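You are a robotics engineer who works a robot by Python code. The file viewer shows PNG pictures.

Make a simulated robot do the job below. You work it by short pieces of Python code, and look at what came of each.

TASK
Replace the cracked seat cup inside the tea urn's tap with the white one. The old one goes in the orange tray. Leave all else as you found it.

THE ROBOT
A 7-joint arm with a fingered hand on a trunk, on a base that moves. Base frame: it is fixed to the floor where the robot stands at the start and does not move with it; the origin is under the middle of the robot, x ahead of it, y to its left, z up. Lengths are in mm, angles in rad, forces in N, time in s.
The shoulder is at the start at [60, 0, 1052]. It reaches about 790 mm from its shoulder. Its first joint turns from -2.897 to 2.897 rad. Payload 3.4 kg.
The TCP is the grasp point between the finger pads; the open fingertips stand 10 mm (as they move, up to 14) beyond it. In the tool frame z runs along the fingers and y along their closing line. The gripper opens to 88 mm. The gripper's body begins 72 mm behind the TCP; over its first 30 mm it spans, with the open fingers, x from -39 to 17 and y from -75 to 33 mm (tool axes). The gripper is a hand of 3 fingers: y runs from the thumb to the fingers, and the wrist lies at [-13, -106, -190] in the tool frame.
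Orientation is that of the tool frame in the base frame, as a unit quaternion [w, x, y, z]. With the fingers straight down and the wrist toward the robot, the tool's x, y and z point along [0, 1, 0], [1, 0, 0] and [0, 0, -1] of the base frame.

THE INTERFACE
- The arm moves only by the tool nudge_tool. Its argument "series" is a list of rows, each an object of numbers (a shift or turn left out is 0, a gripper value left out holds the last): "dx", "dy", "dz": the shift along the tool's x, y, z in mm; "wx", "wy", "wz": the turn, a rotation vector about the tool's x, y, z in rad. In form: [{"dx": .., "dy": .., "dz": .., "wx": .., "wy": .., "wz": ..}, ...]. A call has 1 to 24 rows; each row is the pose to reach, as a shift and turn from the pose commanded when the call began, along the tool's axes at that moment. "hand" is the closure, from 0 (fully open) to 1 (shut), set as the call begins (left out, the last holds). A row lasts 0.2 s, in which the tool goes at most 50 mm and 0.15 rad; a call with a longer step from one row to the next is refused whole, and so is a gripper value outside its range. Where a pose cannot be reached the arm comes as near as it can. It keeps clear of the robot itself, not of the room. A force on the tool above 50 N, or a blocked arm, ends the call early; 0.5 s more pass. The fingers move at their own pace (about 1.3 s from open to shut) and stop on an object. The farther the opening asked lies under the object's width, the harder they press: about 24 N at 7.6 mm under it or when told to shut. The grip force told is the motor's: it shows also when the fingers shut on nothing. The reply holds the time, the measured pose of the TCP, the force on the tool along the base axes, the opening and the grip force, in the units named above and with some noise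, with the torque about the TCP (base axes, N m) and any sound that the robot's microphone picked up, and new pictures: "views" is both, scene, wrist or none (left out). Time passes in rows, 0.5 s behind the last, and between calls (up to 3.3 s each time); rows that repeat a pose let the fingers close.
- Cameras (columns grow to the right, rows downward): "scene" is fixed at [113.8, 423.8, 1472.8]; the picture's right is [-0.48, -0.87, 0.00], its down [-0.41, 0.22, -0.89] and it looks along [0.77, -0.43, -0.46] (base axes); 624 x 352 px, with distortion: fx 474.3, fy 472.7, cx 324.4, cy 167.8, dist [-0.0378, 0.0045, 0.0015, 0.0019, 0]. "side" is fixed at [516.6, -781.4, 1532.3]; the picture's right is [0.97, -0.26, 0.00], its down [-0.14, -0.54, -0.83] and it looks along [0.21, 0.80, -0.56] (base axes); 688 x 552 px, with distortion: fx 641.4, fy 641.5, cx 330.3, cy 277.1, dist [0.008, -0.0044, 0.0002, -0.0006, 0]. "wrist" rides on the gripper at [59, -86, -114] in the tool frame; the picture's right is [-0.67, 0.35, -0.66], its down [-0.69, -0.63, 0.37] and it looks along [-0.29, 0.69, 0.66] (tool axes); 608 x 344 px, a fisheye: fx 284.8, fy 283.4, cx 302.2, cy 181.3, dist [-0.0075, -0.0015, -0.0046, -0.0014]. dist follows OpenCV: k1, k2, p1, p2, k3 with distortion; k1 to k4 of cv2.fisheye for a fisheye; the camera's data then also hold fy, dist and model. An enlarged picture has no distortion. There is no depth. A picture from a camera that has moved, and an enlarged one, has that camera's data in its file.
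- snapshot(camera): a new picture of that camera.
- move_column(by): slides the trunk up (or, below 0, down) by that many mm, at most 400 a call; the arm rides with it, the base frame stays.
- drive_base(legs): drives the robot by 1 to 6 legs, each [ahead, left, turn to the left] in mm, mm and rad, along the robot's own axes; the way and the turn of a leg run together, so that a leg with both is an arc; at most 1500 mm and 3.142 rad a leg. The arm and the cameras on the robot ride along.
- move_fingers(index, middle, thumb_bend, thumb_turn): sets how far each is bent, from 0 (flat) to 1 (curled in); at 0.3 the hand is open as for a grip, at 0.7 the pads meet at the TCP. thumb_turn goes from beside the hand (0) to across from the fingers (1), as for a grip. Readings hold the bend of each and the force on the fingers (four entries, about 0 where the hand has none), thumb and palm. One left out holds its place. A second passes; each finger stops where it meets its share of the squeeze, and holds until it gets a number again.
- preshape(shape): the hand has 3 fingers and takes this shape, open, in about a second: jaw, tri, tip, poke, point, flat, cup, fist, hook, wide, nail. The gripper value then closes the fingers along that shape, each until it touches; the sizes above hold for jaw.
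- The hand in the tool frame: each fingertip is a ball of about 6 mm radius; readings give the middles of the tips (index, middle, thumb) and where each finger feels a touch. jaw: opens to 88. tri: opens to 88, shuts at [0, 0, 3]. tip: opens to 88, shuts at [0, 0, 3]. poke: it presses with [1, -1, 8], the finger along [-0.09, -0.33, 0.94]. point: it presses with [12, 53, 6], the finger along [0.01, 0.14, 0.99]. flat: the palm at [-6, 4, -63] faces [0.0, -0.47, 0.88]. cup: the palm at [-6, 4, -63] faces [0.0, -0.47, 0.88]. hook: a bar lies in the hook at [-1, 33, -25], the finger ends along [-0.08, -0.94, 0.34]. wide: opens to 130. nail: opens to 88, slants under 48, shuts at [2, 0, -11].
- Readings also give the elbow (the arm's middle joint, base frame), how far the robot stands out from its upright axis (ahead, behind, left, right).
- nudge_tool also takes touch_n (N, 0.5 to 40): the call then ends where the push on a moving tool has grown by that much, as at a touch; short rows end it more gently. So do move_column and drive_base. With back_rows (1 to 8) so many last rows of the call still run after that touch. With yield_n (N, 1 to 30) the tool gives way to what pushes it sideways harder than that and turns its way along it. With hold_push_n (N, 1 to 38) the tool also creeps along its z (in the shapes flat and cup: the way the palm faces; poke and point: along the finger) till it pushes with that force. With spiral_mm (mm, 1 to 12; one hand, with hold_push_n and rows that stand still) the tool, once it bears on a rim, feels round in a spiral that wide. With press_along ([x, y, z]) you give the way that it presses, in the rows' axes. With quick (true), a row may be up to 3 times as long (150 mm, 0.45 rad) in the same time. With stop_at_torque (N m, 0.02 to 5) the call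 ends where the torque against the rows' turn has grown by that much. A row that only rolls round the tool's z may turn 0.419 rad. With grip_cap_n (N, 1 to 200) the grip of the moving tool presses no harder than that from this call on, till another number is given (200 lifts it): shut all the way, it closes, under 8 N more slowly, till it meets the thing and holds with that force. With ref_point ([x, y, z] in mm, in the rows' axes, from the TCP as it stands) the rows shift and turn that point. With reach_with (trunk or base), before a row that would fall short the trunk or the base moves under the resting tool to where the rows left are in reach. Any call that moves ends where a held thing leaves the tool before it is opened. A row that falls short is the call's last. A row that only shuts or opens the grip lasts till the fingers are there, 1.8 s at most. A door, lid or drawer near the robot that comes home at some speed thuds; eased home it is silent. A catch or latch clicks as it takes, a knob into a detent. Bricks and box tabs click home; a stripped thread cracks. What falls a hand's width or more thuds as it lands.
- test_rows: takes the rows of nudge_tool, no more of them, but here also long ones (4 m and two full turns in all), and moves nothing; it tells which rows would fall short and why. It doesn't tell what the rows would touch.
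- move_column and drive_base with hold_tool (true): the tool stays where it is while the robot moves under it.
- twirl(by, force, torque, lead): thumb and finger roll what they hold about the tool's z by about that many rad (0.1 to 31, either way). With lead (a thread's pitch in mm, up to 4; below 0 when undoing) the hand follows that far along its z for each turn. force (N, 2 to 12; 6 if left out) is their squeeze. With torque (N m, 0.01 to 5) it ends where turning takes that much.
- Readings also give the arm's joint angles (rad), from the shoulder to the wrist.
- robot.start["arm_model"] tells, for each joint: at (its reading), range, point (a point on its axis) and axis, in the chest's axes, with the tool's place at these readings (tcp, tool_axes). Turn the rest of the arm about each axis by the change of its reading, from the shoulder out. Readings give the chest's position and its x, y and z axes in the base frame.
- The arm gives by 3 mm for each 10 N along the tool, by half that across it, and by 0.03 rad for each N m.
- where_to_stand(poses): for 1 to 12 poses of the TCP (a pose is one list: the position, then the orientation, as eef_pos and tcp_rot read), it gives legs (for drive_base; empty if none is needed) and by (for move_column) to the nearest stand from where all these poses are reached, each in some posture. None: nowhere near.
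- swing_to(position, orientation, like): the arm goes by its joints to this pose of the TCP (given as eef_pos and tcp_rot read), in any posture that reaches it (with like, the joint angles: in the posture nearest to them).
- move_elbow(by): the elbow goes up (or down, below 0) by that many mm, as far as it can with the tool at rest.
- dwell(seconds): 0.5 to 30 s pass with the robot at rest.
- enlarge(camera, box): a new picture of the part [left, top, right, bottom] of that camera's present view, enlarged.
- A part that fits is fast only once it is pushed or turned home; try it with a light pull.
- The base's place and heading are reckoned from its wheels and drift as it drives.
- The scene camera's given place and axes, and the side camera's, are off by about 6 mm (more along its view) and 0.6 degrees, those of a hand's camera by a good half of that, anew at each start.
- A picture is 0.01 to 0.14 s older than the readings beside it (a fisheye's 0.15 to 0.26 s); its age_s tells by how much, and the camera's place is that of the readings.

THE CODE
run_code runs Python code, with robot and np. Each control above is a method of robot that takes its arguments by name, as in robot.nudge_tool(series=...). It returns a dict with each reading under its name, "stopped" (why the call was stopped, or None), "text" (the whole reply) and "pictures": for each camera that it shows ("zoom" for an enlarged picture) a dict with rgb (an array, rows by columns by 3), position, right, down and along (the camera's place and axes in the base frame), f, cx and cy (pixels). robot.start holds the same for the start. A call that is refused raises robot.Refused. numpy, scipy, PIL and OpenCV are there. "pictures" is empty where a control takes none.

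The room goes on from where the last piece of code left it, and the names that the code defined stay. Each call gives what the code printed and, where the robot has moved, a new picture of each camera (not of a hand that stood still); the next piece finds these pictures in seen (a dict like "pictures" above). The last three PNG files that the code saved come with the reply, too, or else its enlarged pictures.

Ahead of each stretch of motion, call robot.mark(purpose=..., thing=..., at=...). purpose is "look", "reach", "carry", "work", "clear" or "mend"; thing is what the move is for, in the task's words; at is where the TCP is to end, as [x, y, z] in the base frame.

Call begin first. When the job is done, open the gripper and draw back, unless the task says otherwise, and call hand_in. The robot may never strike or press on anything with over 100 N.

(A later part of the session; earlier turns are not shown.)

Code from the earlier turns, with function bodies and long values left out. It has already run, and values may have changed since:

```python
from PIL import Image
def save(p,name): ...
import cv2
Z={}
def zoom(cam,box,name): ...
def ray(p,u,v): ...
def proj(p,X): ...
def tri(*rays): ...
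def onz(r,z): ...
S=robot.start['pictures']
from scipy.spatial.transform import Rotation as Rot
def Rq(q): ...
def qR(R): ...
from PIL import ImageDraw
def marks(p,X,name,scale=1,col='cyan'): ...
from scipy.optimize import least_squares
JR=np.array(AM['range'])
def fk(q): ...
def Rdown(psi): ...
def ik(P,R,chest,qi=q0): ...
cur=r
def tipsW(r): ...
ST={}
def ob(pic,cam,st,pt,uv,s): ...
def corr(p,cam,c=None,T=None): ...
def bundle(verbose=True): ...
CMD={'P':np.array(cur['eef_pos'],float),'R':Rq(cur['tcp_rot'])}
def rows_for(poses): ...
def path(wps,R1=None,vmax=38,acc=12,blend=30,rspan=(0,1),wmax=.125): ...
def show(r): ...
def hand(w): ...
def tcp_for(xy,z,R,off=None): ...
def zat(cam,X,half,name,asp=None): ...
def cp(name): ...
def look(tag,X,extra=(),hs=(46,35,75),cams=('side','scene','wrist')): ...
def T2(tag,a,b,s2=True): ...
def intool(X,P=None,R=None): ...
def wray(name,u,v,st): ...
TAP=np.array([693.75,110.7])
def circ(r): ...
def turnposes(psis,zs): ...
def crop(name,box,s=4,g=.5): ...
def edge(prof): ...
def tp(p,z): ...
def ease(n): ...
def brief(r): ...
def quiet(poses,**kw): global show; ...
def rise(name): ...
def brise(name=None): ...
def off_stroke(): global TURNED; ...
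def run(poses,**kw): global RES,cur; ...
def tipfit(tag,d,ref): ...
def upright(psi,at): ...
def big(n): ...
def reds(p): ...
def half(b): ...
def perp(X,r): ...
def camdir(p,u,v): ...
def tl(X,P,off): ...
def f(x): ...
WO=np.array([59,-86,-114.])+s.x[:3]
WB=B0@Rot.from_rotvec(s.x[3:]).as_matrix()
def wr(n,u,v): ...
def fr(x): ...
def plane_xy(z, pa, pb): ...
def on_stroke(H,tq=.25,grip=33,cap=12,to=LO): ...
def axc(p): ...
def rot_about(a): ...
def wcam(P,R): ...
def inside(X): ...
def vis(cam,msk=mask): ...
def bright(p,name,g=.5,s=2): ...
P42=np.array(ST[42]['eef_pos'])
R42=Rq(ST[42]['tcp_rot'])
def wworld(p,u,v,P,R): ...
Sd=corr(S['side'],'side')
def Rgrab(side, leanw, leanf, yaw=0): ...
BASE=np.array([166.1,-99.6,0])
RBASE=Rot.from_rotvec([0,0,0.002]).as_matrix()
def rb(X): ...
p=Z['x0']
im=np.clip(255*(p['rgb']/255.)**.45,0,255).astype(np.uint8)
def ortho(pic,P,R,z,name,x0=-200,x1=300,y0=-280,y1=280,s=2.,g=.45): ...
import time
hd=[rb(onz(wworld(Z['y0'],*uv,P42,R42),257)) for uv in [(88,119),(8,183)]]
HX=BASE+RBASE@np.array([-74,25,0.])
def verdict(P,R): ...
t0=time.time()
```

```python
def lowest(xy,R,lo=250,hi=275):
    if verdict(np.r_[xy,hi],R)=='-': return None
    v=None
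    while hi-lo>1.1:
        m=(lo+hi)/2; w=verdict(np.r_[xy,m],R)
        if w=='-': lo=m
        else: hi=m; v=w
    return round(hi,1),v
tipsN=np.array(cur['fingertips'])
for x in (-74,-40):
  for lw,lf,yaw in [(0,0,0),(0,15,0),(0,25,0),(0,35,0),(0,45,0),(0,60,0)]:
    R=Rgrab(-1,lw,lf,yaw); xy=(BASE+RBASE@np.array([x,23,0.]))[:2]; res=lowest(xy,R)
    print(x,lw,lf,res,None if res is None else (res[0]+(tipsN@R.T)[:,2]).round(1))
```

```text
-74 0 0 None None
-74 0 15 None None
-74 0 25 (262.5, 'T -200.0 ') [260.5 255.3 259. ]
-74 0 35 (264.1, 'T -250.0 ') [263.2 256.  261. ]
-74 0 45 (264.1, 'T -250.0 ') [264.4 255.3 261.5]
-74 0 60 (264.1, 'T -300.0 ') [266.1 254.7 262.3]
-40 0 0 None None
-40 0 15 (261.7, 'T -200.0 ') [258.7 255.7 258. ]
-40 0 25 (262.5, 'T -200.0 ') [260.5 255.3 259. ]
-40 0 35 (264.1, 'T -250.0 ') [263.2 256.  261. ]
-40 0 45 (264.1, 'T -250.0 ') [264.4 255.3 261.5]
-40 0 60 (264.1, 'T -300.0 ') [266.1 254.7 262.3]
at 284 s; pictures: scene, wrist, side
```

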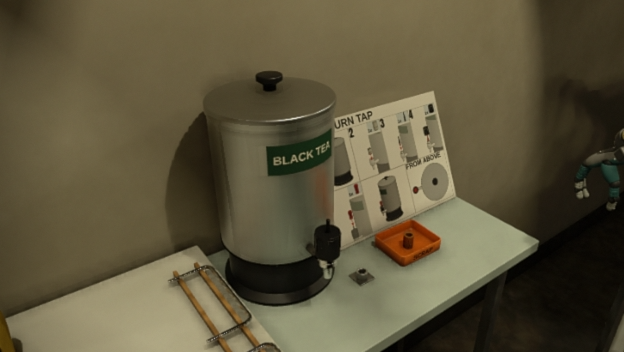

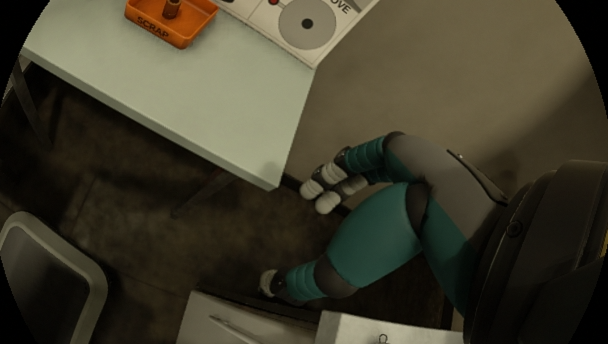

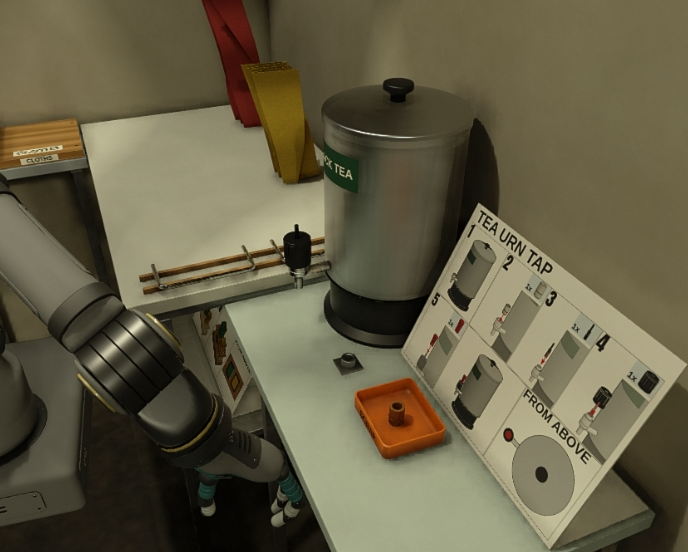

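```python
qn=np.array(cur['joint angles']); rng=np.random.default_rng(0)
for T in (-230,-280):
  ch=np.array([166.5,-99.4,1051.2+T])
  for lw,lf in [(6,30),(6,45)]:
    R=Rgrab(-1,lw,lf); P=BASE+[-74,23,263]; sols=[]
    for k in range(14):
        qi=np.array([0.9,1.7,0,1.8,0,0,0])+rng.normal(0,[.3,.2,.3,.2,1.5,.8,1.5]); qi=np.clip(qi,JR[:,0]+.05,JR[:,1]-.05)
        q,e=ik(P,R,ch,qi)
        if e<.5: sols.append(q)
    print(T,lw,lf)
    for q in sorted(sols,key=lambda q:np.abs(q-qn).sum())[:5]: print('  ',q,'elbow',fk(q)[2][3]+ch)
# the cabinet on the right, from the wide enlargement
p=Z['x2']
for z in (850,900): print(z,[onz(wworld(p,*uv,P42,R42),z) for uv in [(315,375),(283,590),(406,400)]])
print('foot',[onz(wworld(p,*uv,P42,R42),80) for uv in [(243,366),(197,480)]])
```

```text
-230 6 30
   [ 1.16  2.01 -0.21  1.73  0.42  0.32 -2.98] elbow [ 308.88 -306.31  680.9 ]
   [ 1.43  1.96 -0.14  1.73 -0.45  0.32 -2.3 ] elbow [ 254.9  -325.94  690.41]
   [ 1.48  1.96 -0.13  1.73 -0.6   0.34 -2.19] elbow [ 243.98 -327.82  691.81]
   [ 1.6   1.94 -0.09  1.73 -0.87  0.41 -2.  ] elbow [ 217.97 -329.77  694.52]
   [ 1.81  1.93 -0.03  1.73 -1.21  0.55 -1.81] elbow [ 171.33 -324.6   697.24]
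-230 6 45
-280 6 30
   [ 1.41  1.8  -0.15  1.96 -0.52  0.25 -2.23] elbow [ 262.33 -343.71  679.99]
   [ 1.63  1.77 -0.09  1.96 -1.08  0.39 -1.82] elbow [ 210.   -347.88  686.28]
   [ 1.85  1.76 -0.02  1.96 -1.36  0.57 -1.68] elbow [ 156.96 -339.32  689.05]
   [ 0.65  1.97 -0.31  1.96 -1.73 -0.61 -0.55] elbow [ 400.69 -246.04  638.94]
   [ 0.98  1.88 -0.26  1.96 -2.17 -0.35 -0.33] elbow [ 351.3  -302.77  659.76]
-280 6 45
   [ 1.08  1.91 -0.14  1.83 -0.07  0.42 -2.28] elbow [ 332.8  -309.46  653.27]
   [ 1.18  1.9  -0.11  1.83 -0.33  0.44 -2.08] elbow [ 312.38 -320.04  656.05]
   [ 1.25  1.89 -0.09  1.83 -0.49  0.46 -1.96] elbow [ 298.25 -325.77  657.56]
   [ 1.26  1.89 -0.09  1.83 -0.49  0.46 -1.96] elbow [ 297.62 -326.    657.62]
   [ 1.38  1.88 -0.06  1.83 -0.75  0.52 -1.78] elbow [ 270.08 -333.79  659.68]
850 [array([ 519.35, -540.44,  850.  ]), array([ 243.39, -592.41,  850.  ]), array([ 582.38, -970.36,  850.  ])]
900 [array([ 512.3 , -499.53,  900.  ]), array([ 286.19, -542.12,  900.  ]), array([ 563.94, -851.8 ,  900.  ])]
foot [array([ 479.74, -582.16,   80.  ]), array([ -39.27, -652.07,   80.  ])]
at 284 s; pictures: none, as the robot has not moved
```

```python
RG=Rgrab(-1,5,35); PG=BASE+RBASE@np.array([-74,24,263.]); PP=PG-70*RG[:,2]
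ch=np.array([166.5,-99.4,1051.2-270])
qg,e=ik(PP,RG,ch,np.array([1.2,1.8,-.11,1.95,-.4,.4,-2.0])); print(qg,e,ik(PG,RG,ch,qg))
for t in np.linspace(0,1,9):
    q=qn+(qg-qn)*t; p_,r_,pts=fk(q); print(round(t,2),'tcp',p_+ch,'wrist',pts[5]+ch,'elbow',pts[3]+ch)
robot.mark(purpose='mend',thing="tap's red handle",at=[float(x) for x in PG])
r=robot.move_column(by=-270); cur=r; show(r); print(r['chest position'])
CMD['P']=np.array(r['eef_pos'],float); CMD['R']=Rq(r['tcp_rot'])
qn=np.array(r['joint angles']); ch=np.array(r['chest position'])
pp=[]
for e_ in ease(20):
    p_,r_,_=fk(qn+(qg-qn)*e_); pp.append((p_+ch,r_))
pp[-1]=(PP,RG)
print(robot.test_rows(series=rows_for(pp+[(PG+[0,0,3],RG)]))['text'])
prev=(CMD['P'],CMD['R'])
for p_,r_ in pp:
    print(round(np.linalg.norm(p_-prev[0]),1),round(np.linalg.norm(Rot.from_matrix(prev[1].T@r_).as_rotvec()),3),end='; '); prev=(p_,r_)
```

```text
[ 1.22  1.63 -0.06  2.14 -0.46  0.3  -2.07] 0.000577186444271848 (array([ 1.32,  1.86, -0.13,  1.89, -0.49,  0.3 , -2.13]), np.float64(0.0006754230998064055))
0.0 tcp [ 532.28 -387.38  726.22] wrist [ 461.4  -387.7   932.12] elbow [ 275.55 -157.62 1033.19]
0.12 tcp [ 486.35 -402.82  636.54] wrist [ 456.98 -410.92  852.16] elbow [ 300.5  -194.99 1015.18]
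0.25 tcp [ 431.6  -400.57  555.54] wrist [ 441.14 -420.58  772.16] elbow [ 319.76 -231.36  989.3 ]
0.38 tcp [ 372.6  -381.53  485.01] wrist [ 416.09 -415.85  695.6 ] elbow [ 332.88 -265.05  956.41]
0.5 tcp [ 313.33 -346.88  425.98] wrist [ 384.43 -396.73  625.68] elbow [ 339.77 -294.43  917.62]
0.62 tcp [ 257.13 -297.96  379.12] wrist [ 348.91 -364.02  565.21] elbow [ 340.64 -318.02  874.25]
0.75 tcp [ 206.74 -236.21  345.11] wrist [ 312.3  -319.37  516.46] elbow [ 336.05 -334.55  827.74]
0.88 tcp [ 164.42 -163.39  324.99] wrist [ 277.13 -265.06  481.12] elbow [ 326.83 -343.05  779.68]
1.0 tcp [132.05 -81.85 320.12] wrist [ 245.61 -203.93  460.19] elbow [ 314.   -342.87  731.68]
t 287.6 pos [531.9, -387.2, 728.2] cmd [ 535. -385. 1000.] yaw -10.3 zax [-17.7   3.1 -98.4] F [0.7, 0.2, 0.1] T [0.01, -0.02, 0.01] w 55.2 gf 0.0 stop None
    finger forces: [0.0, 0.0, 0.0, 0.0, 0.0, 0.1]
    fingertips: [[4.8, 33.1, 4.4], [-8.6, 33.4, 3.9], [0.2, -34.2, 3.9]]
[167.7, -99.6, 782.9]
every row is in reach
fingertips at the last pose, as now bent (base frame): [[90.0, -40.0, 266.0], [101.0, -40.0, 258.0], [91.0, -107.0, 259.0]]
23.0 0.05; 28.9 0.063; 33.3 0.074; 37.1 0.084; 40.0 0.094; 42.2 0.102; 43.8 0.11; 44.7 0.116; 45.1 0.121; 44.9 0.125; 44.3 0.127; 43.3 0.128; 41.9 0.128; 40.1 0.125; 38.0 0.12; 35.5 0.114; 32.4 0.105; 28.9 0.095; 24.9 0.082; 20.9 0.067;
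at 288 s; pictures: scene, wrist, side
```

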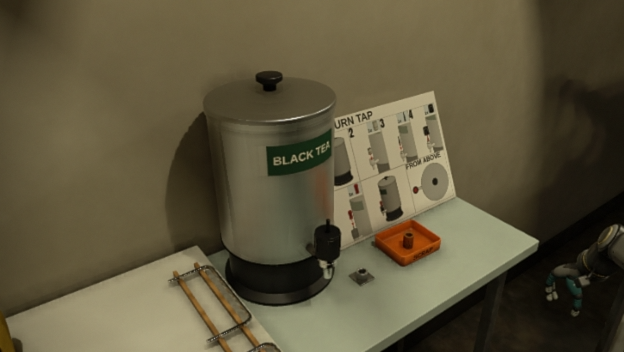

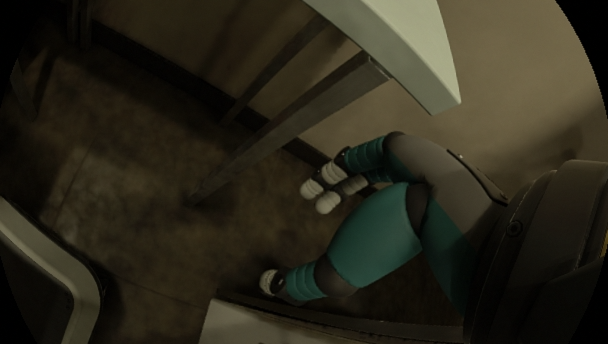

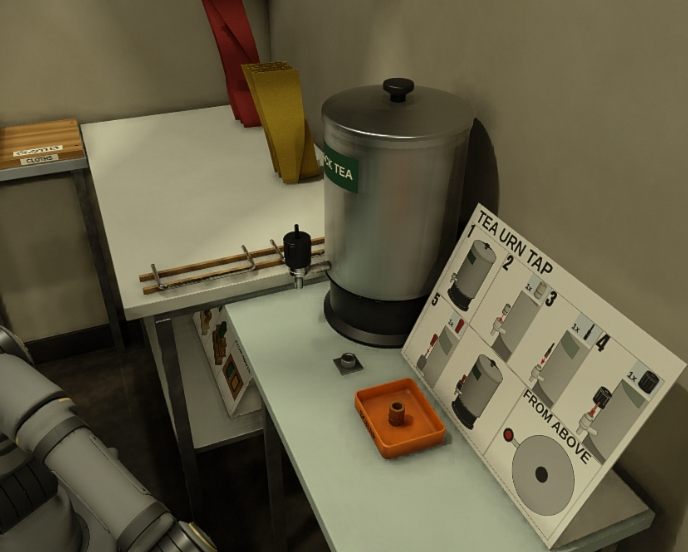

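```python
DOWN=list(pp); TOPPOSE=(CMD['P'].copy(),CMD['R'].copy())
r=run(pp,hand=hand(46),grip_cap_n=7); ST[43]=r; print(r['joint angles'],r['elbow'],r['chest position'])
p=robot.snapshot(camera='wrist')['pictures']['wrist']; Z['W43']=p; print(reds(p)); bright(p,'z1.png',.5)
zoom('wrist',[200,170,320,290],'w43'); bright(Z['w43'],'z2.png',.5,2)
```

```text
t 292.1 pos [134.7, -77.9, 317.9] cmd [132.05 -81.85 320.12] yaw 86.9 zax [-57.1   8.7 -81.7] F [-0.8, 0.0, 0.1] T [0.03, 0.03, 0.0] w 46.4 gf 0.0 stop None
    finger forces: [0.0, 0.1, 0.0, 0.0, 0.0, 0.0]
    fingertips: [[4.9, 28.8, 3.5], [-9.1, 29.4, 3.0], [0.7, -28.9, 2.2]]
    joints allow a turn about the tool's z of: [0.175, -0.524]
[1.21, 1.649, -0.054, 2.126, -0.435, 0.29, -2.08] [317.0, -340.8, 727.5] [167.6, -99.6, 782.9]
[([492.0, 47.0], 4), ([234.0, 254.0], 1958)]
at 292 s; pictures: scene, wrist, side, z1.png, w43.png, z2.png
```

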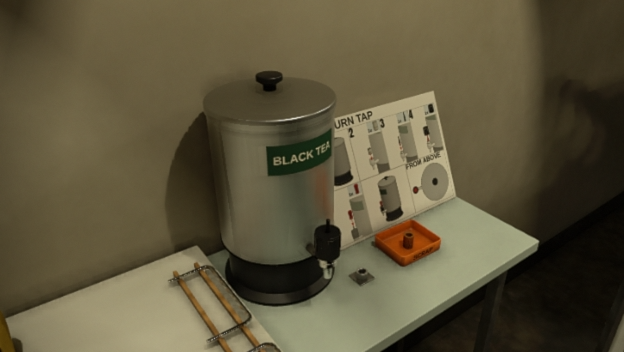

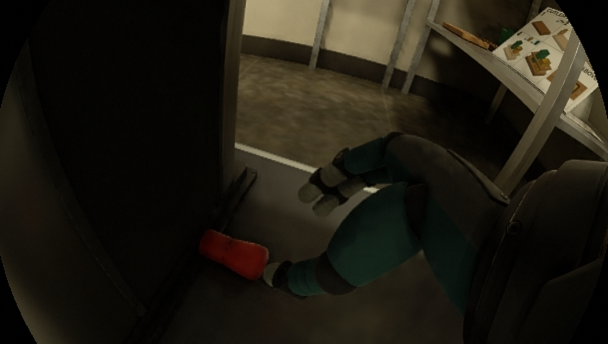

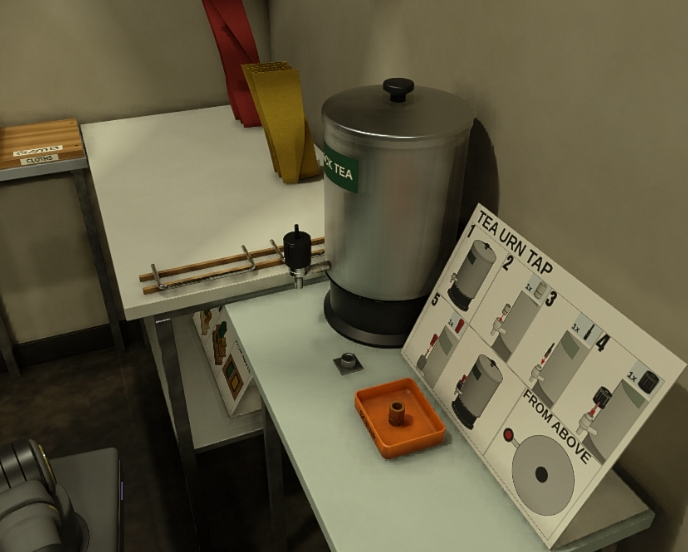

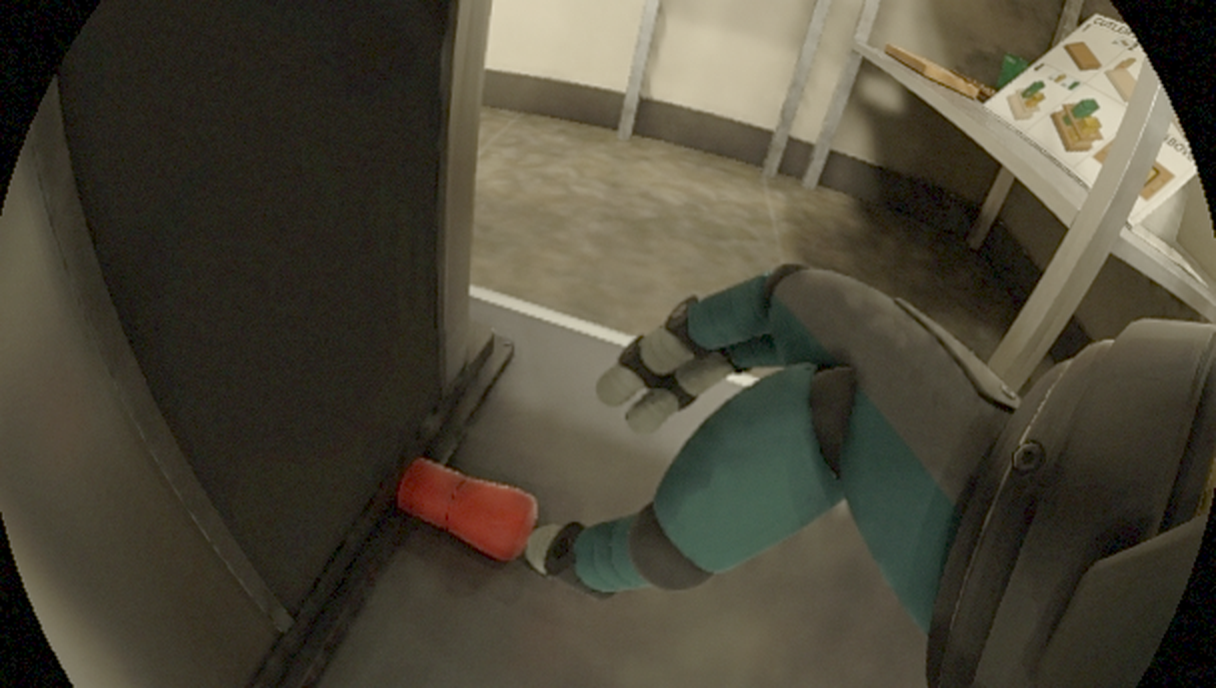

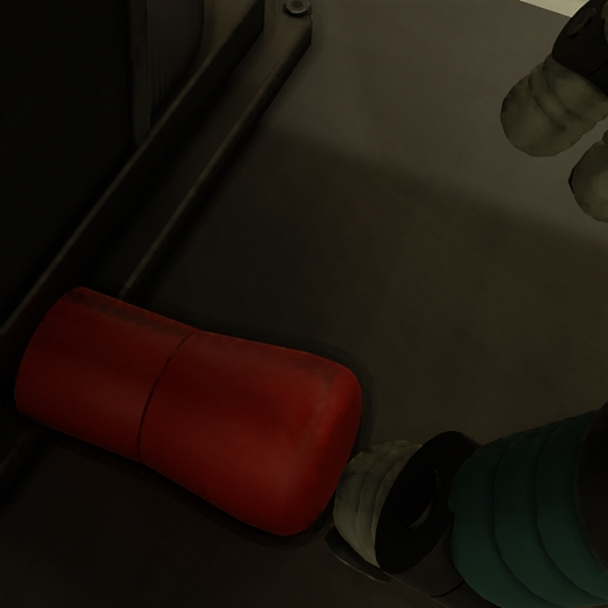

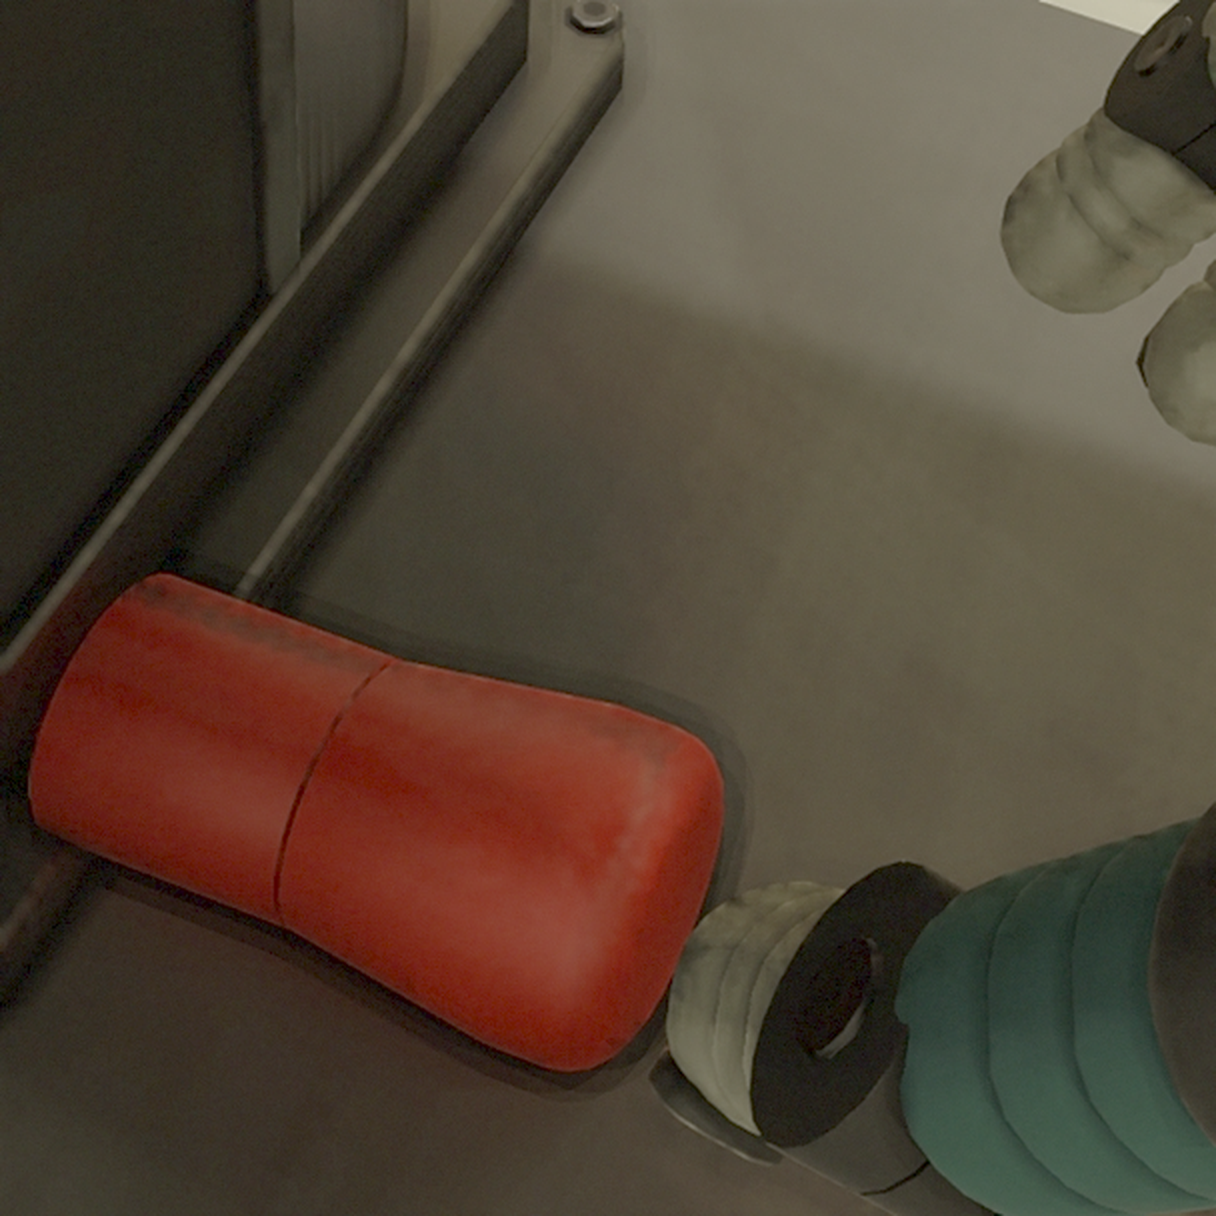

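```python
from scipy import ndimage as ndi
def redmask(p,ratio=2.0,lo=10):
    a=ndi.gaussian_filter(p['rgb'].astype(float),(1,1,0)); v=a[...,0]-1.35*a[...,1]
    m=((a[...,0]>ratio*a[...,1])&(a[...,0]>lo)).astype(np.uint8)
    n,l,st,ce=cv2.connectedComponentsWithStats(m); k=1+np.argmax(st[1:,4]); return ndi.binary_fill_holes(l==k).astype(np.uint8)
def contour(m,step=6):
    c=max(cv2.findContours(m,cv2.RETR_EXTERNAL,cv2.CHAIN_APPROX_NONE)[0],key=len)[:,0].astype(float)
    g=ndi.gaussian_filter(m.astype(float),2); gy,gx=np.gradient(g); n=np.c_[gx[c[:,1].astype(int),c[:,0].astype(int)],gy[c[:,1].astype(int),c[:,0].astype(int)]]
    c=c-0.5*n/np.maximum(np.linalg.norm(n,axis=1),1e-9)[:,None]
    ok=(c[:,0]>2)&(c[:,1]>2)&(c[:,0]<m.shape[1]-3)&(c[:,1]<m.shape[0]-3)
    return c[ok][::step]
def sdf(X,b,a,pr):
    # b: centre of the socket end, a: axis toward the head; pr: r0,h1,r2,h2,L,rc
    r0,h1,r2,h2,L,rc=pr; Y=X-b; s=Y@a; r=np.linalg.norm(Y-s[...,None]*a,axis=-1)
    R=np.interp(s,[0,h1,h2,L],[r0,r0,r2,r2]); qx=r-R+rc; qy=s-L+rc
    d=np.minimum(np.maximum(qx,qy),0)+np.hypot(np.maximum(qx,0),np.maximum(qy,0))-rc
    return np.maximum(d,-s)
def silres(O,D,b,a,pr):
    t0=((b+a*26-O)*D).sum(1); t=t0[:,None]+np.linspace(-40,40,161)
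    return sdf(O[:,None]+D[:,None]*t[...,None],b,a,pr).min(1)
def rays_of(fn,pts): 
    r=[fn(u,v) for u,v in pts]; return np.array([x[0] for x in r]),np.array([x[1] for x in r])
A=rays_of(lambda u,v:ray(corr(Z['sd_tap'],'side'),u,v),contour(redmask(Z['sd_tap']),4))
B_=rays_of(lambda u,v:ray(corr(Z['sc_tap'],'scene'),u,v),contour(redmask(Z['sc_tap']),3))
O=np.vstack([A[0],B_[0]]);D=np.vstack([A[1],B_[1]])
s=least_squares(lambda x:silres(O,D,x[:3],np.array([0,0,1.]),x[3:]),[693.7,110.6,995,11,19,13.3,42,51.5,4.5],loss='soft_l1',f_scale=.3,diff_step=1e-4)
PR=s.x[3:]; HB0=s.x[:3]; print(s.x,np.std(s.fun))
P43=np.array(ST[43]['eef_pos']); R43=Rq(ST[43]['tcp_rot'])
c43=contour(redmask(Z['w43'],1.9,12),8); O1,D1=rays_of(lambda u,v:wworld(Z['w43'],u,v,P43,R43),c43)
c0=contour(redmask(Z['y0'],1.9,12),3); O2,D2=rays_of(lambda u,v:wworld(Z['y0'],u,v,P42,R42),c0)
def axis(y,p_): return np.array([np.cos(y)*np.cos(p_),np.sin(y)*np.cos(p_),np.sin(p_)])
for w2 in (0,0.1):
    s=least_squares(lambda x:np.r_[silres(O1,D1,x[:3],axis(x[3],x[4]),PR),w2*silres(O2,D2,x[:3],axis(x[3],x[4]),PR),(x[4]-.055)*10],[58,-73,256,0.001,0.05],loss='soft_l1',f_scale=.3,x_scale=[1,1,1,.02,.02],diff_step=1e-4)
    print(w2,s.x[:3],np.degrees(s.x[3:]),np.std(s.fun[:len(O1)]))
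im=Z['w43']['rgb'].copy()
for u,v in c43: cv2.circle(im,(int(u),int(v)),1,(0,255,255),-1)
Image.fromarray(im).save('z1.png')
for n,uv,t in [('index',(540,118),[5.3,29.2,3.2])]: print(perp(np.array(t),wr('w43',*uv)))
```

```text
[619.42 -44.76 971.15  91.06 -14.07  43.46  -2.96 170.29   0.79] 7.32341402467024
0 [ 118.8  -214.08  421.73] [-20.21 -35.04] 0.04614446708888823
0.1 [ 139.87 -158.65  313.86] [ 27.53 -67.87] 0.19775419037225495
[-0.04 -0.1   0.08]
at 292 s; pictures: z1.png
```

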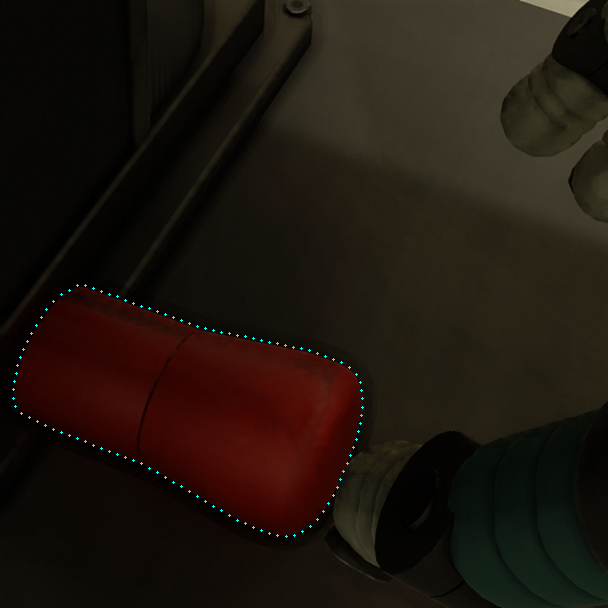

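```python
def redmask(p,ratio=2.0,lo=10,at=None):
    a=ndi.gaussian_filter(p['rgb'].astype(float),(.8,.8,0))
    m=((a[...,0]>ratio*a[...,1])&(a[...,0]>lo)).astype(np.uint8)
    n,l,st,ce=cv2.connectedComponentsWithStats(m); k=1+np.argmax(st[1:,4]) if at is None else l[int(at[1]),int(at[0])]
    return ndi.binary_fill_holes(l==k).astype(np.uint8)
ca=contour(redmask(Z['sd_tap'],1.9,25,(340,130)),4); cb=contour(redmask(Z['sc_tap'],2.3,25,(310,80)),3); cb=cb[cb[:,1]>40]
A=rays_of(lambda u,v:ray(corr(Z['sd_tap'],'side'),u,v),ca); B_=rays_of(lambda u,v:ray(corr(Z['sc_tap'],'scene'),u,v),cb)
O=np.vstack([A[0],B_[0]]);D=np.vstack([A[1],B_[1]])
def fit(f,x0,sc):
    x0=np.array(x0,float); sc=np.array(sc,float)
    s=least_squares(lambda y:f(x0+(y-100)*sc),np.full(len(x0),100.),loss='soft_l1',f_scale=.25,diff_step=2e-4); s.x=x0+(s.x-100)*sc; return s
s=fit(lambda x:silres(O,D,x[:3],np.array([0,0,1.]),x[3:]),[693.7,110.6,995,11,19,13.3,42,51.5,4.5],[1]*9)
PR=s.x[3:]; HB0=s.x[:3]; print(s.x,np.std(s.fun))
for w2 in (0,0.2):
    s=fit(lambda x:np.r_[silres(O1,D1,x[:3],axis(x[3],x[4]),PR),w2*silres(O2,D2,x[:3],axis(x[3],x[4]),PR),(x[4]-.055)*5],[58,-73,256,0.001,0.05],[1,1,1,.02,.02])
    print(w2,s.x[:3],np.degrees(s.x[3:]),np.std(s.fun[:len(O1)]))
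    if w2==0: HF=s.x.copy()
```

```text
[693.91 110.77 997.49  10.7   24.17  13.09  41.51  50.51   4.28] 0.321349987223825
0 [ 65.94 -69.   255.66] [-6.71 12.06] 0.3033139946924811
0.2 [ 66.94 -69.95 257.31] [-8.45 14.87] 0.3129350655090638
at 292 s; pictures: none, as the robot has not moved
```

```python
def ringres(O,D,b,a,h,r):
    c=b+a*h; t=((c-O)@a)/(D@a); X=O+D*t[:,None]; rad=X-c; n=rad/np.linalg.norm(rad,axis=1)[:,None]
    Y=c+n*r
    # refine: closest ring point to each ray
    e1=np.cross(a,[0.3,0.5,0.81]); e1/=np.linalg.norm(e1); e2=np.cross(a,e1); th=np.linspace(0,2*np.pi,1440)
    Q=c+r*(np.cos(th)[:,None]*e1+np.sin(th)[:,None]*e2); out=[]
    for o,d in zip(O,D):
        front=((Q-c)@d)<2; W=Q[front]-o; out.append(np.linalg.norm(W-np.outer(W@d,d),axis=1).min())
    return np.array(out)
Ar=rays_of(lambda u,v:ray(corr(Z['sd_tap'],'side'),u,v),[(318,158),(342,162),(366,157)])
up=np.array([0,0,1.]); dv=A[1].mean(0); lat=np.cross(dv,up); lat/=np.linalg.norm(lat)
s=fit(lambda x:np.r_[silres(*A,np.r_[TAP,x[1]]+lat*x[0],up,x[2:]),2*ringres(*Ar,np.r_[TAP,x[1]]+lat*x[0],up,x[3],x[2])],[0,995,11,22,13.3,42,51.5,4.5],[1]*8)
PR=s.x[2:]; HZ0=s.x[1]; print(s.x,np.std(s.fun))
R1=rays_of(lambda u,v:wworld(Z['w43'],u,v,P43,R43),[(190,334),(169,357),(150,397),(141,430),(139,452)])
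for w2,wp in ((0,0),(0,30),(0.2,30)):
    s=fit(lambda x:np.r_[silres(O1,D1,x[:3],axis(x[3],x[4]),PR),2*ringres(*R1,x[:3],axis(x[3],x[4]),PR[1],PR[0]),w2*silres(O2,D2,x[:3],axis(x[3],x[4]),PR),(x[4]-.055)*wp],[62,-70,256,0.001,0.05],[1,1,1,.02,.02])
    print(w2,wp,s.x[:3],np.degrees(s.x[3:]),np.std(s.fun[:len(O1)]),'mid',s.x[:3]+26*axis(*s.x[3:]))
    if (w2,wp)==(0,0): HF=s.x.copy()
```

```text
[  0.16 997.88  10.71  22.32  13.16  41.49  50.24   4.53] 0.21027584117067952
0 0 [ 65.35 -69.84 257.28] [-1.96  3.7 ] 0.31757199251088375 mid [ 91.28 -70.73 258.96]
0 30 [ 65.3  -70.08 257.68] [-1.42  2.78] 0.3296323550622294 mid [ 91.26 -70.72 258.94]
0.2 30 [ 65.89 -71.94 260.87] [-1.44  2.81] 0.4292918304814957 mid [ 91.85 -72.59 262.14]
at 292 s; pictures: none, as the robot has not moved
```

```python
a=axis(np.radians(-1.5),np.radians(3)); hb=np.array([65.3,-70.0,257.5])
want=hb+27*a-RG@np.array([0,-0.3,3.0])+[0,0,1.0]; print(want)
goal=CMD['P']+(want-P43)
pp=path([goal-18*RG[:,2],goal],vmax=14,acc=6)
print(robot.test_rows(series=rows_for(pp))['text'])
r=run(pp,touch_n=4); ST[44]=r; print(r['joint angles'])
zoom('wrist',[240,165,370,295],'w44'); bright(Z['w44'],'z2.png',.5,2)
```

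```text
[ 93.98 -70.67 262.38]
every row is in reach
fingertips at the last pose, as now bent (base frame): [[89.0, -43.0, 264.0], [101.0, -43.0, 257.0], [90.0, -101.0, 258.0]]
t 295.3 pos [94.3, -70.6, 262.4] cmd [ 91.33 -74.62 264.61] yaw 87.3 zax [-56.6   8.5 -82. ] F [0.2, -0.8, 0.2] T [-0.01, 0.03, 0.02] w 46.4 gf 0.1 stop None
    finger forces: [0.1, 0.0, 0.1, 0.0, 0.1, 0.0]
    fingertips: [[4.9, 28.8, 3.5], [-9.1, 29.4, 3.0], [0.7, -28.9, 2.2]]
    joints allow a turn about the tool's z of: [0.0, 0.0]
[1.288, 1.873, -0.133, 1.897, -0.426, 0.276, -2.176]
at 295 s; pictures: scene, wrist, side, w44.png, z2.png
```

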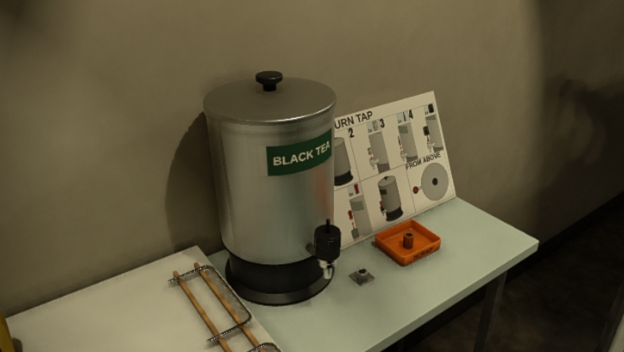

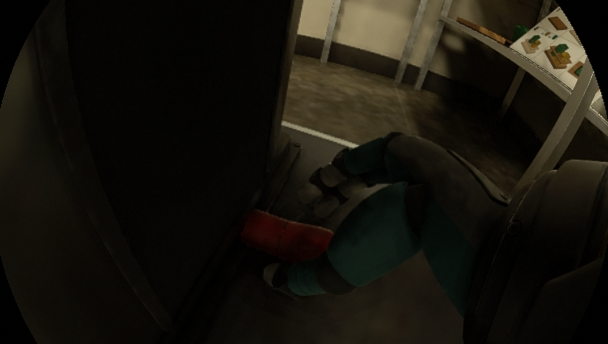

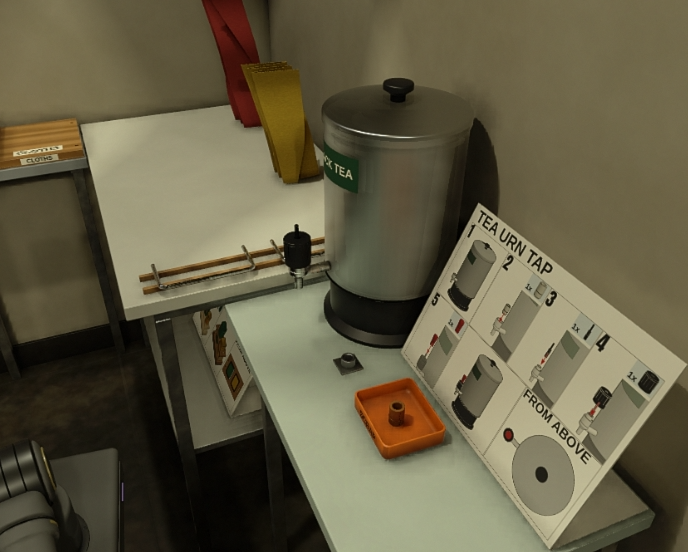

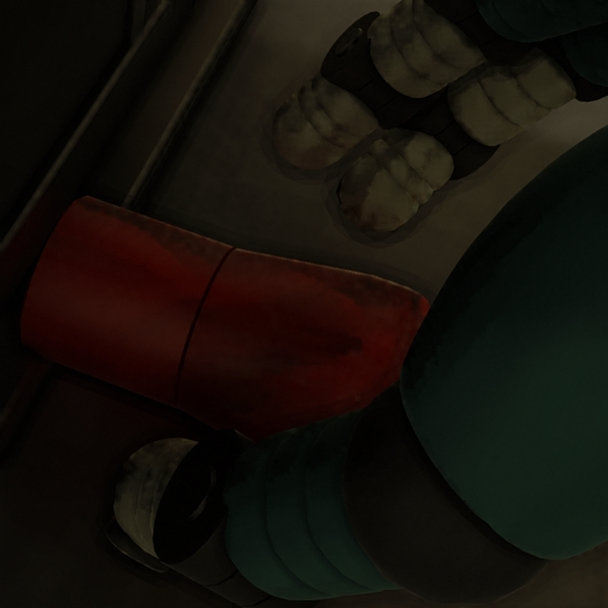

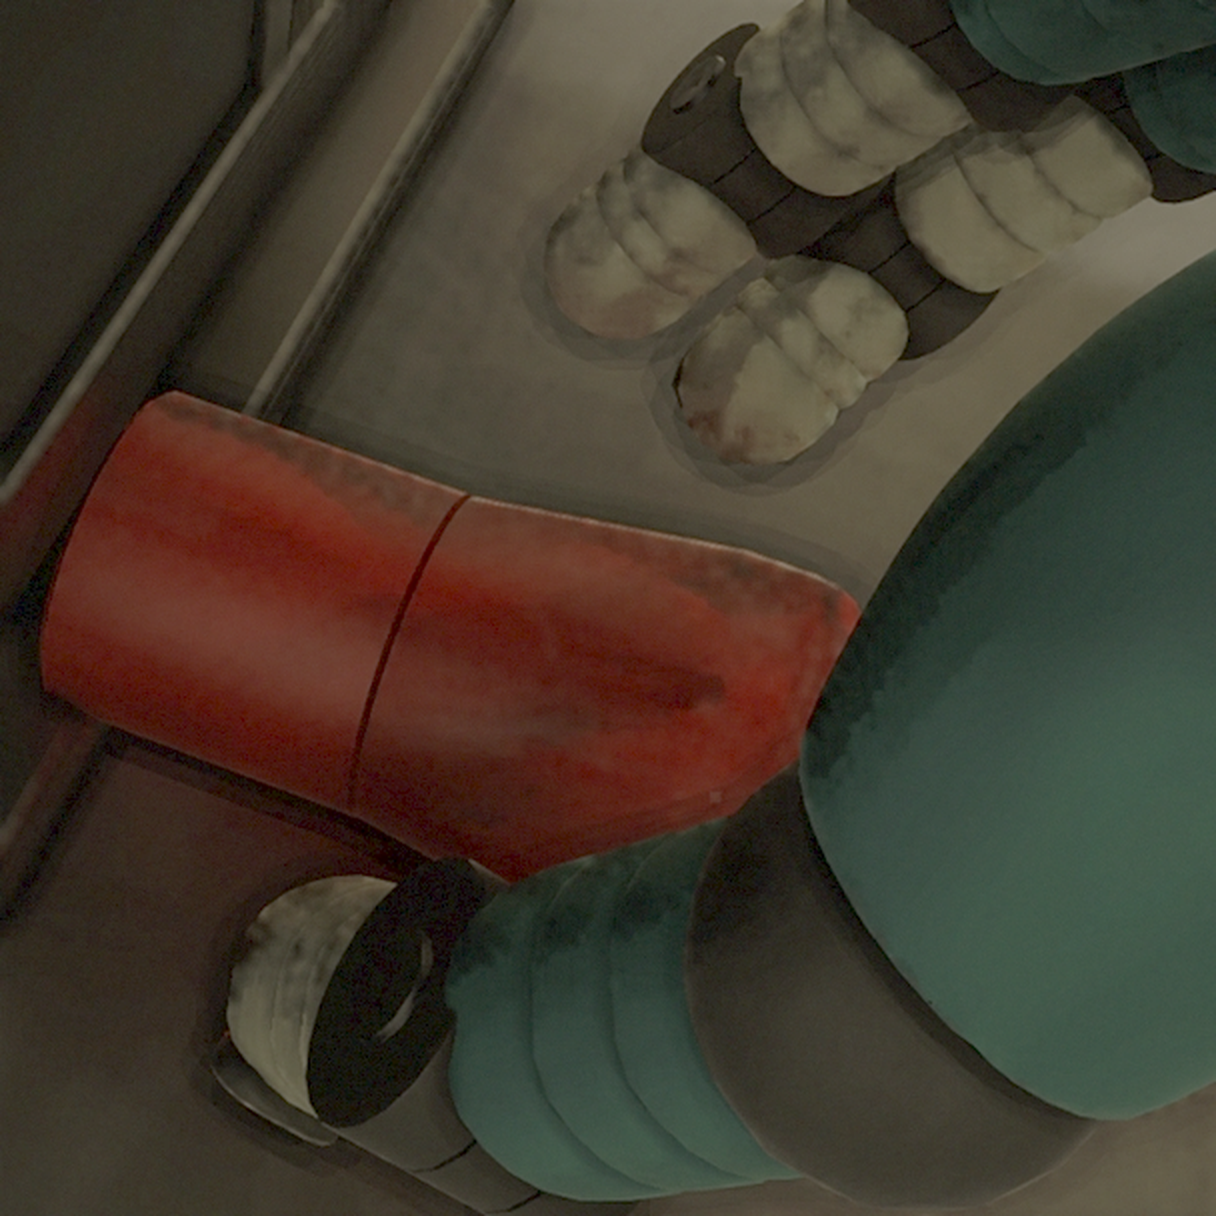

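```python
P44=np.array(ST[44]['eef_pos']); R44=Rq(ST[44]['tcp_rot'])
sil44=[half(p) for p in [(175,392),(250,417),(350,453),(465,496),(560,514),(650,532),(745,551),(820,577),(850,598),(148,402),(115,445),(80,505),(55,570),(42,640),(43,680),(100,721),(200,757),(280,785),(350,813),(430,850)]]
rg44=[half(p) for p in [(455,510),(425,555),(395,635),(370,715),(355,785)]]
Q=rays_of(lambda u,v:wworld(Z['w44'],u,v,P44,R44),sil44); Qr=rays_of(lambda u,v:wworld(Z['w44'],u,v,P44,R44),rg44)
def f44(x): a=axis(x[3],x[4]); return np.r_[silres(*Q,x[:3],a,PR),ringres(*Qr,x[:3],a,PR[1],PR[0]),(x[4]-.055)*30]
def f43(x): a=axis(x[3],x[4]); return np.r_[.5*silres(O1,D1,x[:3]+x[5:8],a,PR),ringres(*R1,x[:3]+x[5:8],a,PR[1],PR[0]),x[5:8]*.25]
for both in (0,1):
    s=fit((lambda x:np.r_[f44(x),f43(x)]) if both else f44,[65,-70,257,0.001,0.05]+[0.01]*3*both,[1,1,1,.02,.02]+[1]*3*both)
    b=s.x[:3]; a=axis(s.x[3],s.x[4]); print(s.x[:3],np.degrees(s.x[3:5]),s.x[5:],np.std(s.fun[:20]))
    bt=R44.T@(b-P44); at=R44.T@a; sp=(np.array([0,0,3.])-bt)@at; print('  axis point nearest the pinch',bt+sp*at,'s',sp,'axis',at,'height over pinch',(R44@(bt+sp*at-[0,0,3]))[2])
for dz in (1,2,3): print(dz,robot.test_rows(series=rows_for([(CMD['P']+[0,0,-dz],RG)]))['text'][:200])
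```

```text
[ 64.51 -69.17 251.56] [-1.08  3.24] [] 0.1827012349248226
  axis point nearest the pinch [-4.17  0.17  8.38] s 28.53951599678885 axis [-0.79  0.03 -0.61] height over pinch -6.768738704525787
[ 64.9  -69.71 252.47] [-1.94  3.82] [0.37 0.12 4.28] 0.18057551290331836
  axis point nearest the pinch [-3.47 -0.69  7.35] s 28.14907228961438 axis [-0.78  0.02 -0.62] height over pinch -5.591084625293826
1 every row is in reach
fingertips at the last pose, as now bent (base frame): [[89.0, -43.0, 263.0], [101.0, -43.0, 256.0], [90.0, -101.0, 257.0]]
2 every row is in reach
fingertips at the last pose, as now bent (base frame): [[89.0, -43.0, 262.0], [101.0, -43.0, 255.0], [90.0, -101.0, 256.0]]
3 every row is in reach
fingertips at the last pose, as now bent (base frame): [[89.0, -43.0, 261.0], [101.0, -43.0, 254.0], [90.0, -101.0, 255.0]]
at 295 s; pictures: scene, wrist, side
```

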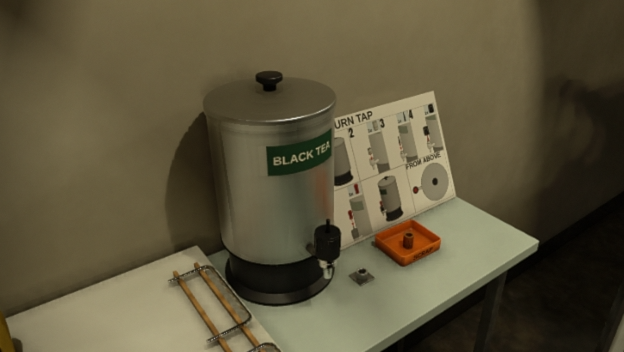

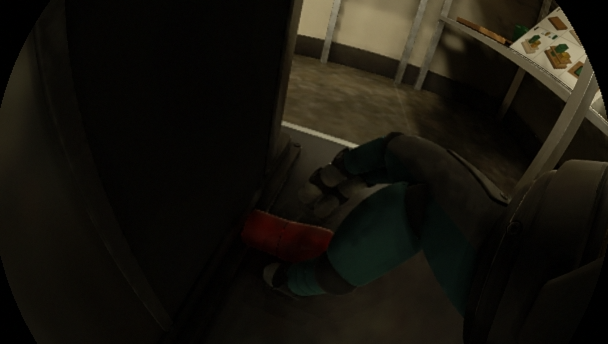

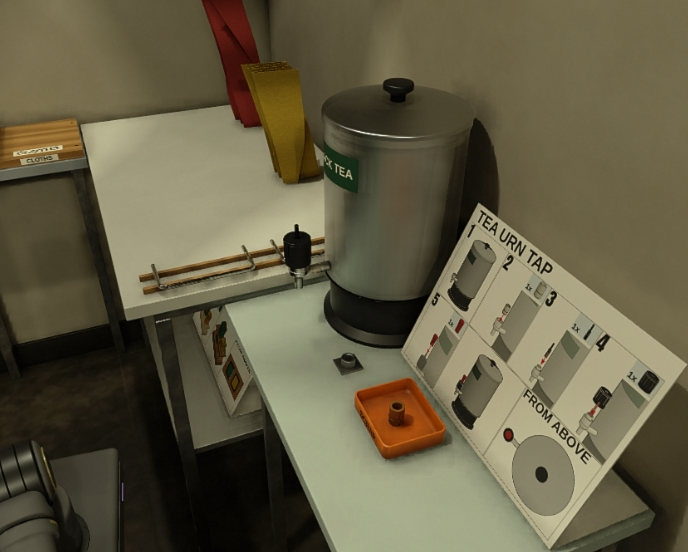

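```python
for dz in (4,5,6,7,8,10): print(dz,robot.test_rows(series=rows_for([(CMD['P']+[0,0,-dz],RG)]))['text'][:230].replace('\n',' | '))
P43c=P44+(np.array([132.05,-81.85,320.12])-CMD['P'])
O1c=O1+(P43c-P43); R1c=(R1[0]+(P43c-P43),R1[1])
def g(x):
    a=axis(x[3],x[4]); p1=PR*x[5]; p2=PR*x[5]
    return np.r_[silres(*Q,x[:3],a,p2),ringres(*Qr,x[:3],a,p2[1],p2[0]),(x[4]-.055)*30,.5*(silres(O1c,D1,x[:3],a,p1)-x[6]),ringres(*R1c,x[:3],a,p1[1],p1[0])]
s=fit(g,[65,-70,254,0.001,0.05,1,0.01],[1,1,1,.02,.02,.02,.2]); print(s.x[:3],np.degrees(s.x[3:5]),s.x[5:],np.std(s.fun))
W44=robot.snapshot(camera='wrist')['pictures']['wrist']
zoom('wrist',[250,110,330,190],'w44f'); bright(Z['w44f'],'z1.png',.45,1)
im=Z['w43']['rgb'][:200,150:350]; Image.fromarray((255*(im/255.)**.45).astype(np.uint8)).resize((800,800),Image.LANCZOS).save('z2.png')
```

```text
4 would fall short: row 1 (row 1: the arm would meet the robot's body; short by 4.0 mm and 0.0 rad; no clear posture reaches the last pose from here; it does with the base 0.0 mm ahead and -300.0 to the left; with reach_with the rob
5 would fall short: row 1 (row 1: the arm would meet the robot's body; short by 5.0 mm and 0.0 rad; no clear posture reaches the last pose from here; it does with the base 0.0 mm ahead and -300.0 to the left; with reach_with the rob
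6 would fall short: row 1 (row 1: the arm would meet the robot's body; short by 6.0 mm and 0.0 rad; no clear posture reaches the last pose from here; it does with the base 0.0 mm ahead and -300.0 to the left; with reach_with the rob
7 would fall short: row 1 (row 1: the arm would meet the robot's body; short by 7.0 mm and 0.0 rad; no clear posture reaches the last pose from here; it does with the base 0.0 mm ahead and -300.0 to the left; with reach_with the rob
8 would fall short: row 1 (row 1: the arm would meet the robot's body; short by 8.0 mm and 0.0 rad; no clear posture reaches the last pose from here; it does with the base 0.0 mm ahead and -300.0 to the left; with reach_with the rob
10 would fall short: row 1 (row 1: the arm would meet the robot's body; short by 10.0 mm and 0.0 rad; no clear posture reaches the last pose from here; it does with the base 0.0 mm ahead and -300.0 to the left; with reach_with the ro
[ 62.15 -62.97 244.61] [-1.36  3.34] [1.01 1.04] 0.40670583836488633
at 295 s; pictures: scene, wrist, side, w44f.png, z1.png, z2.png
```

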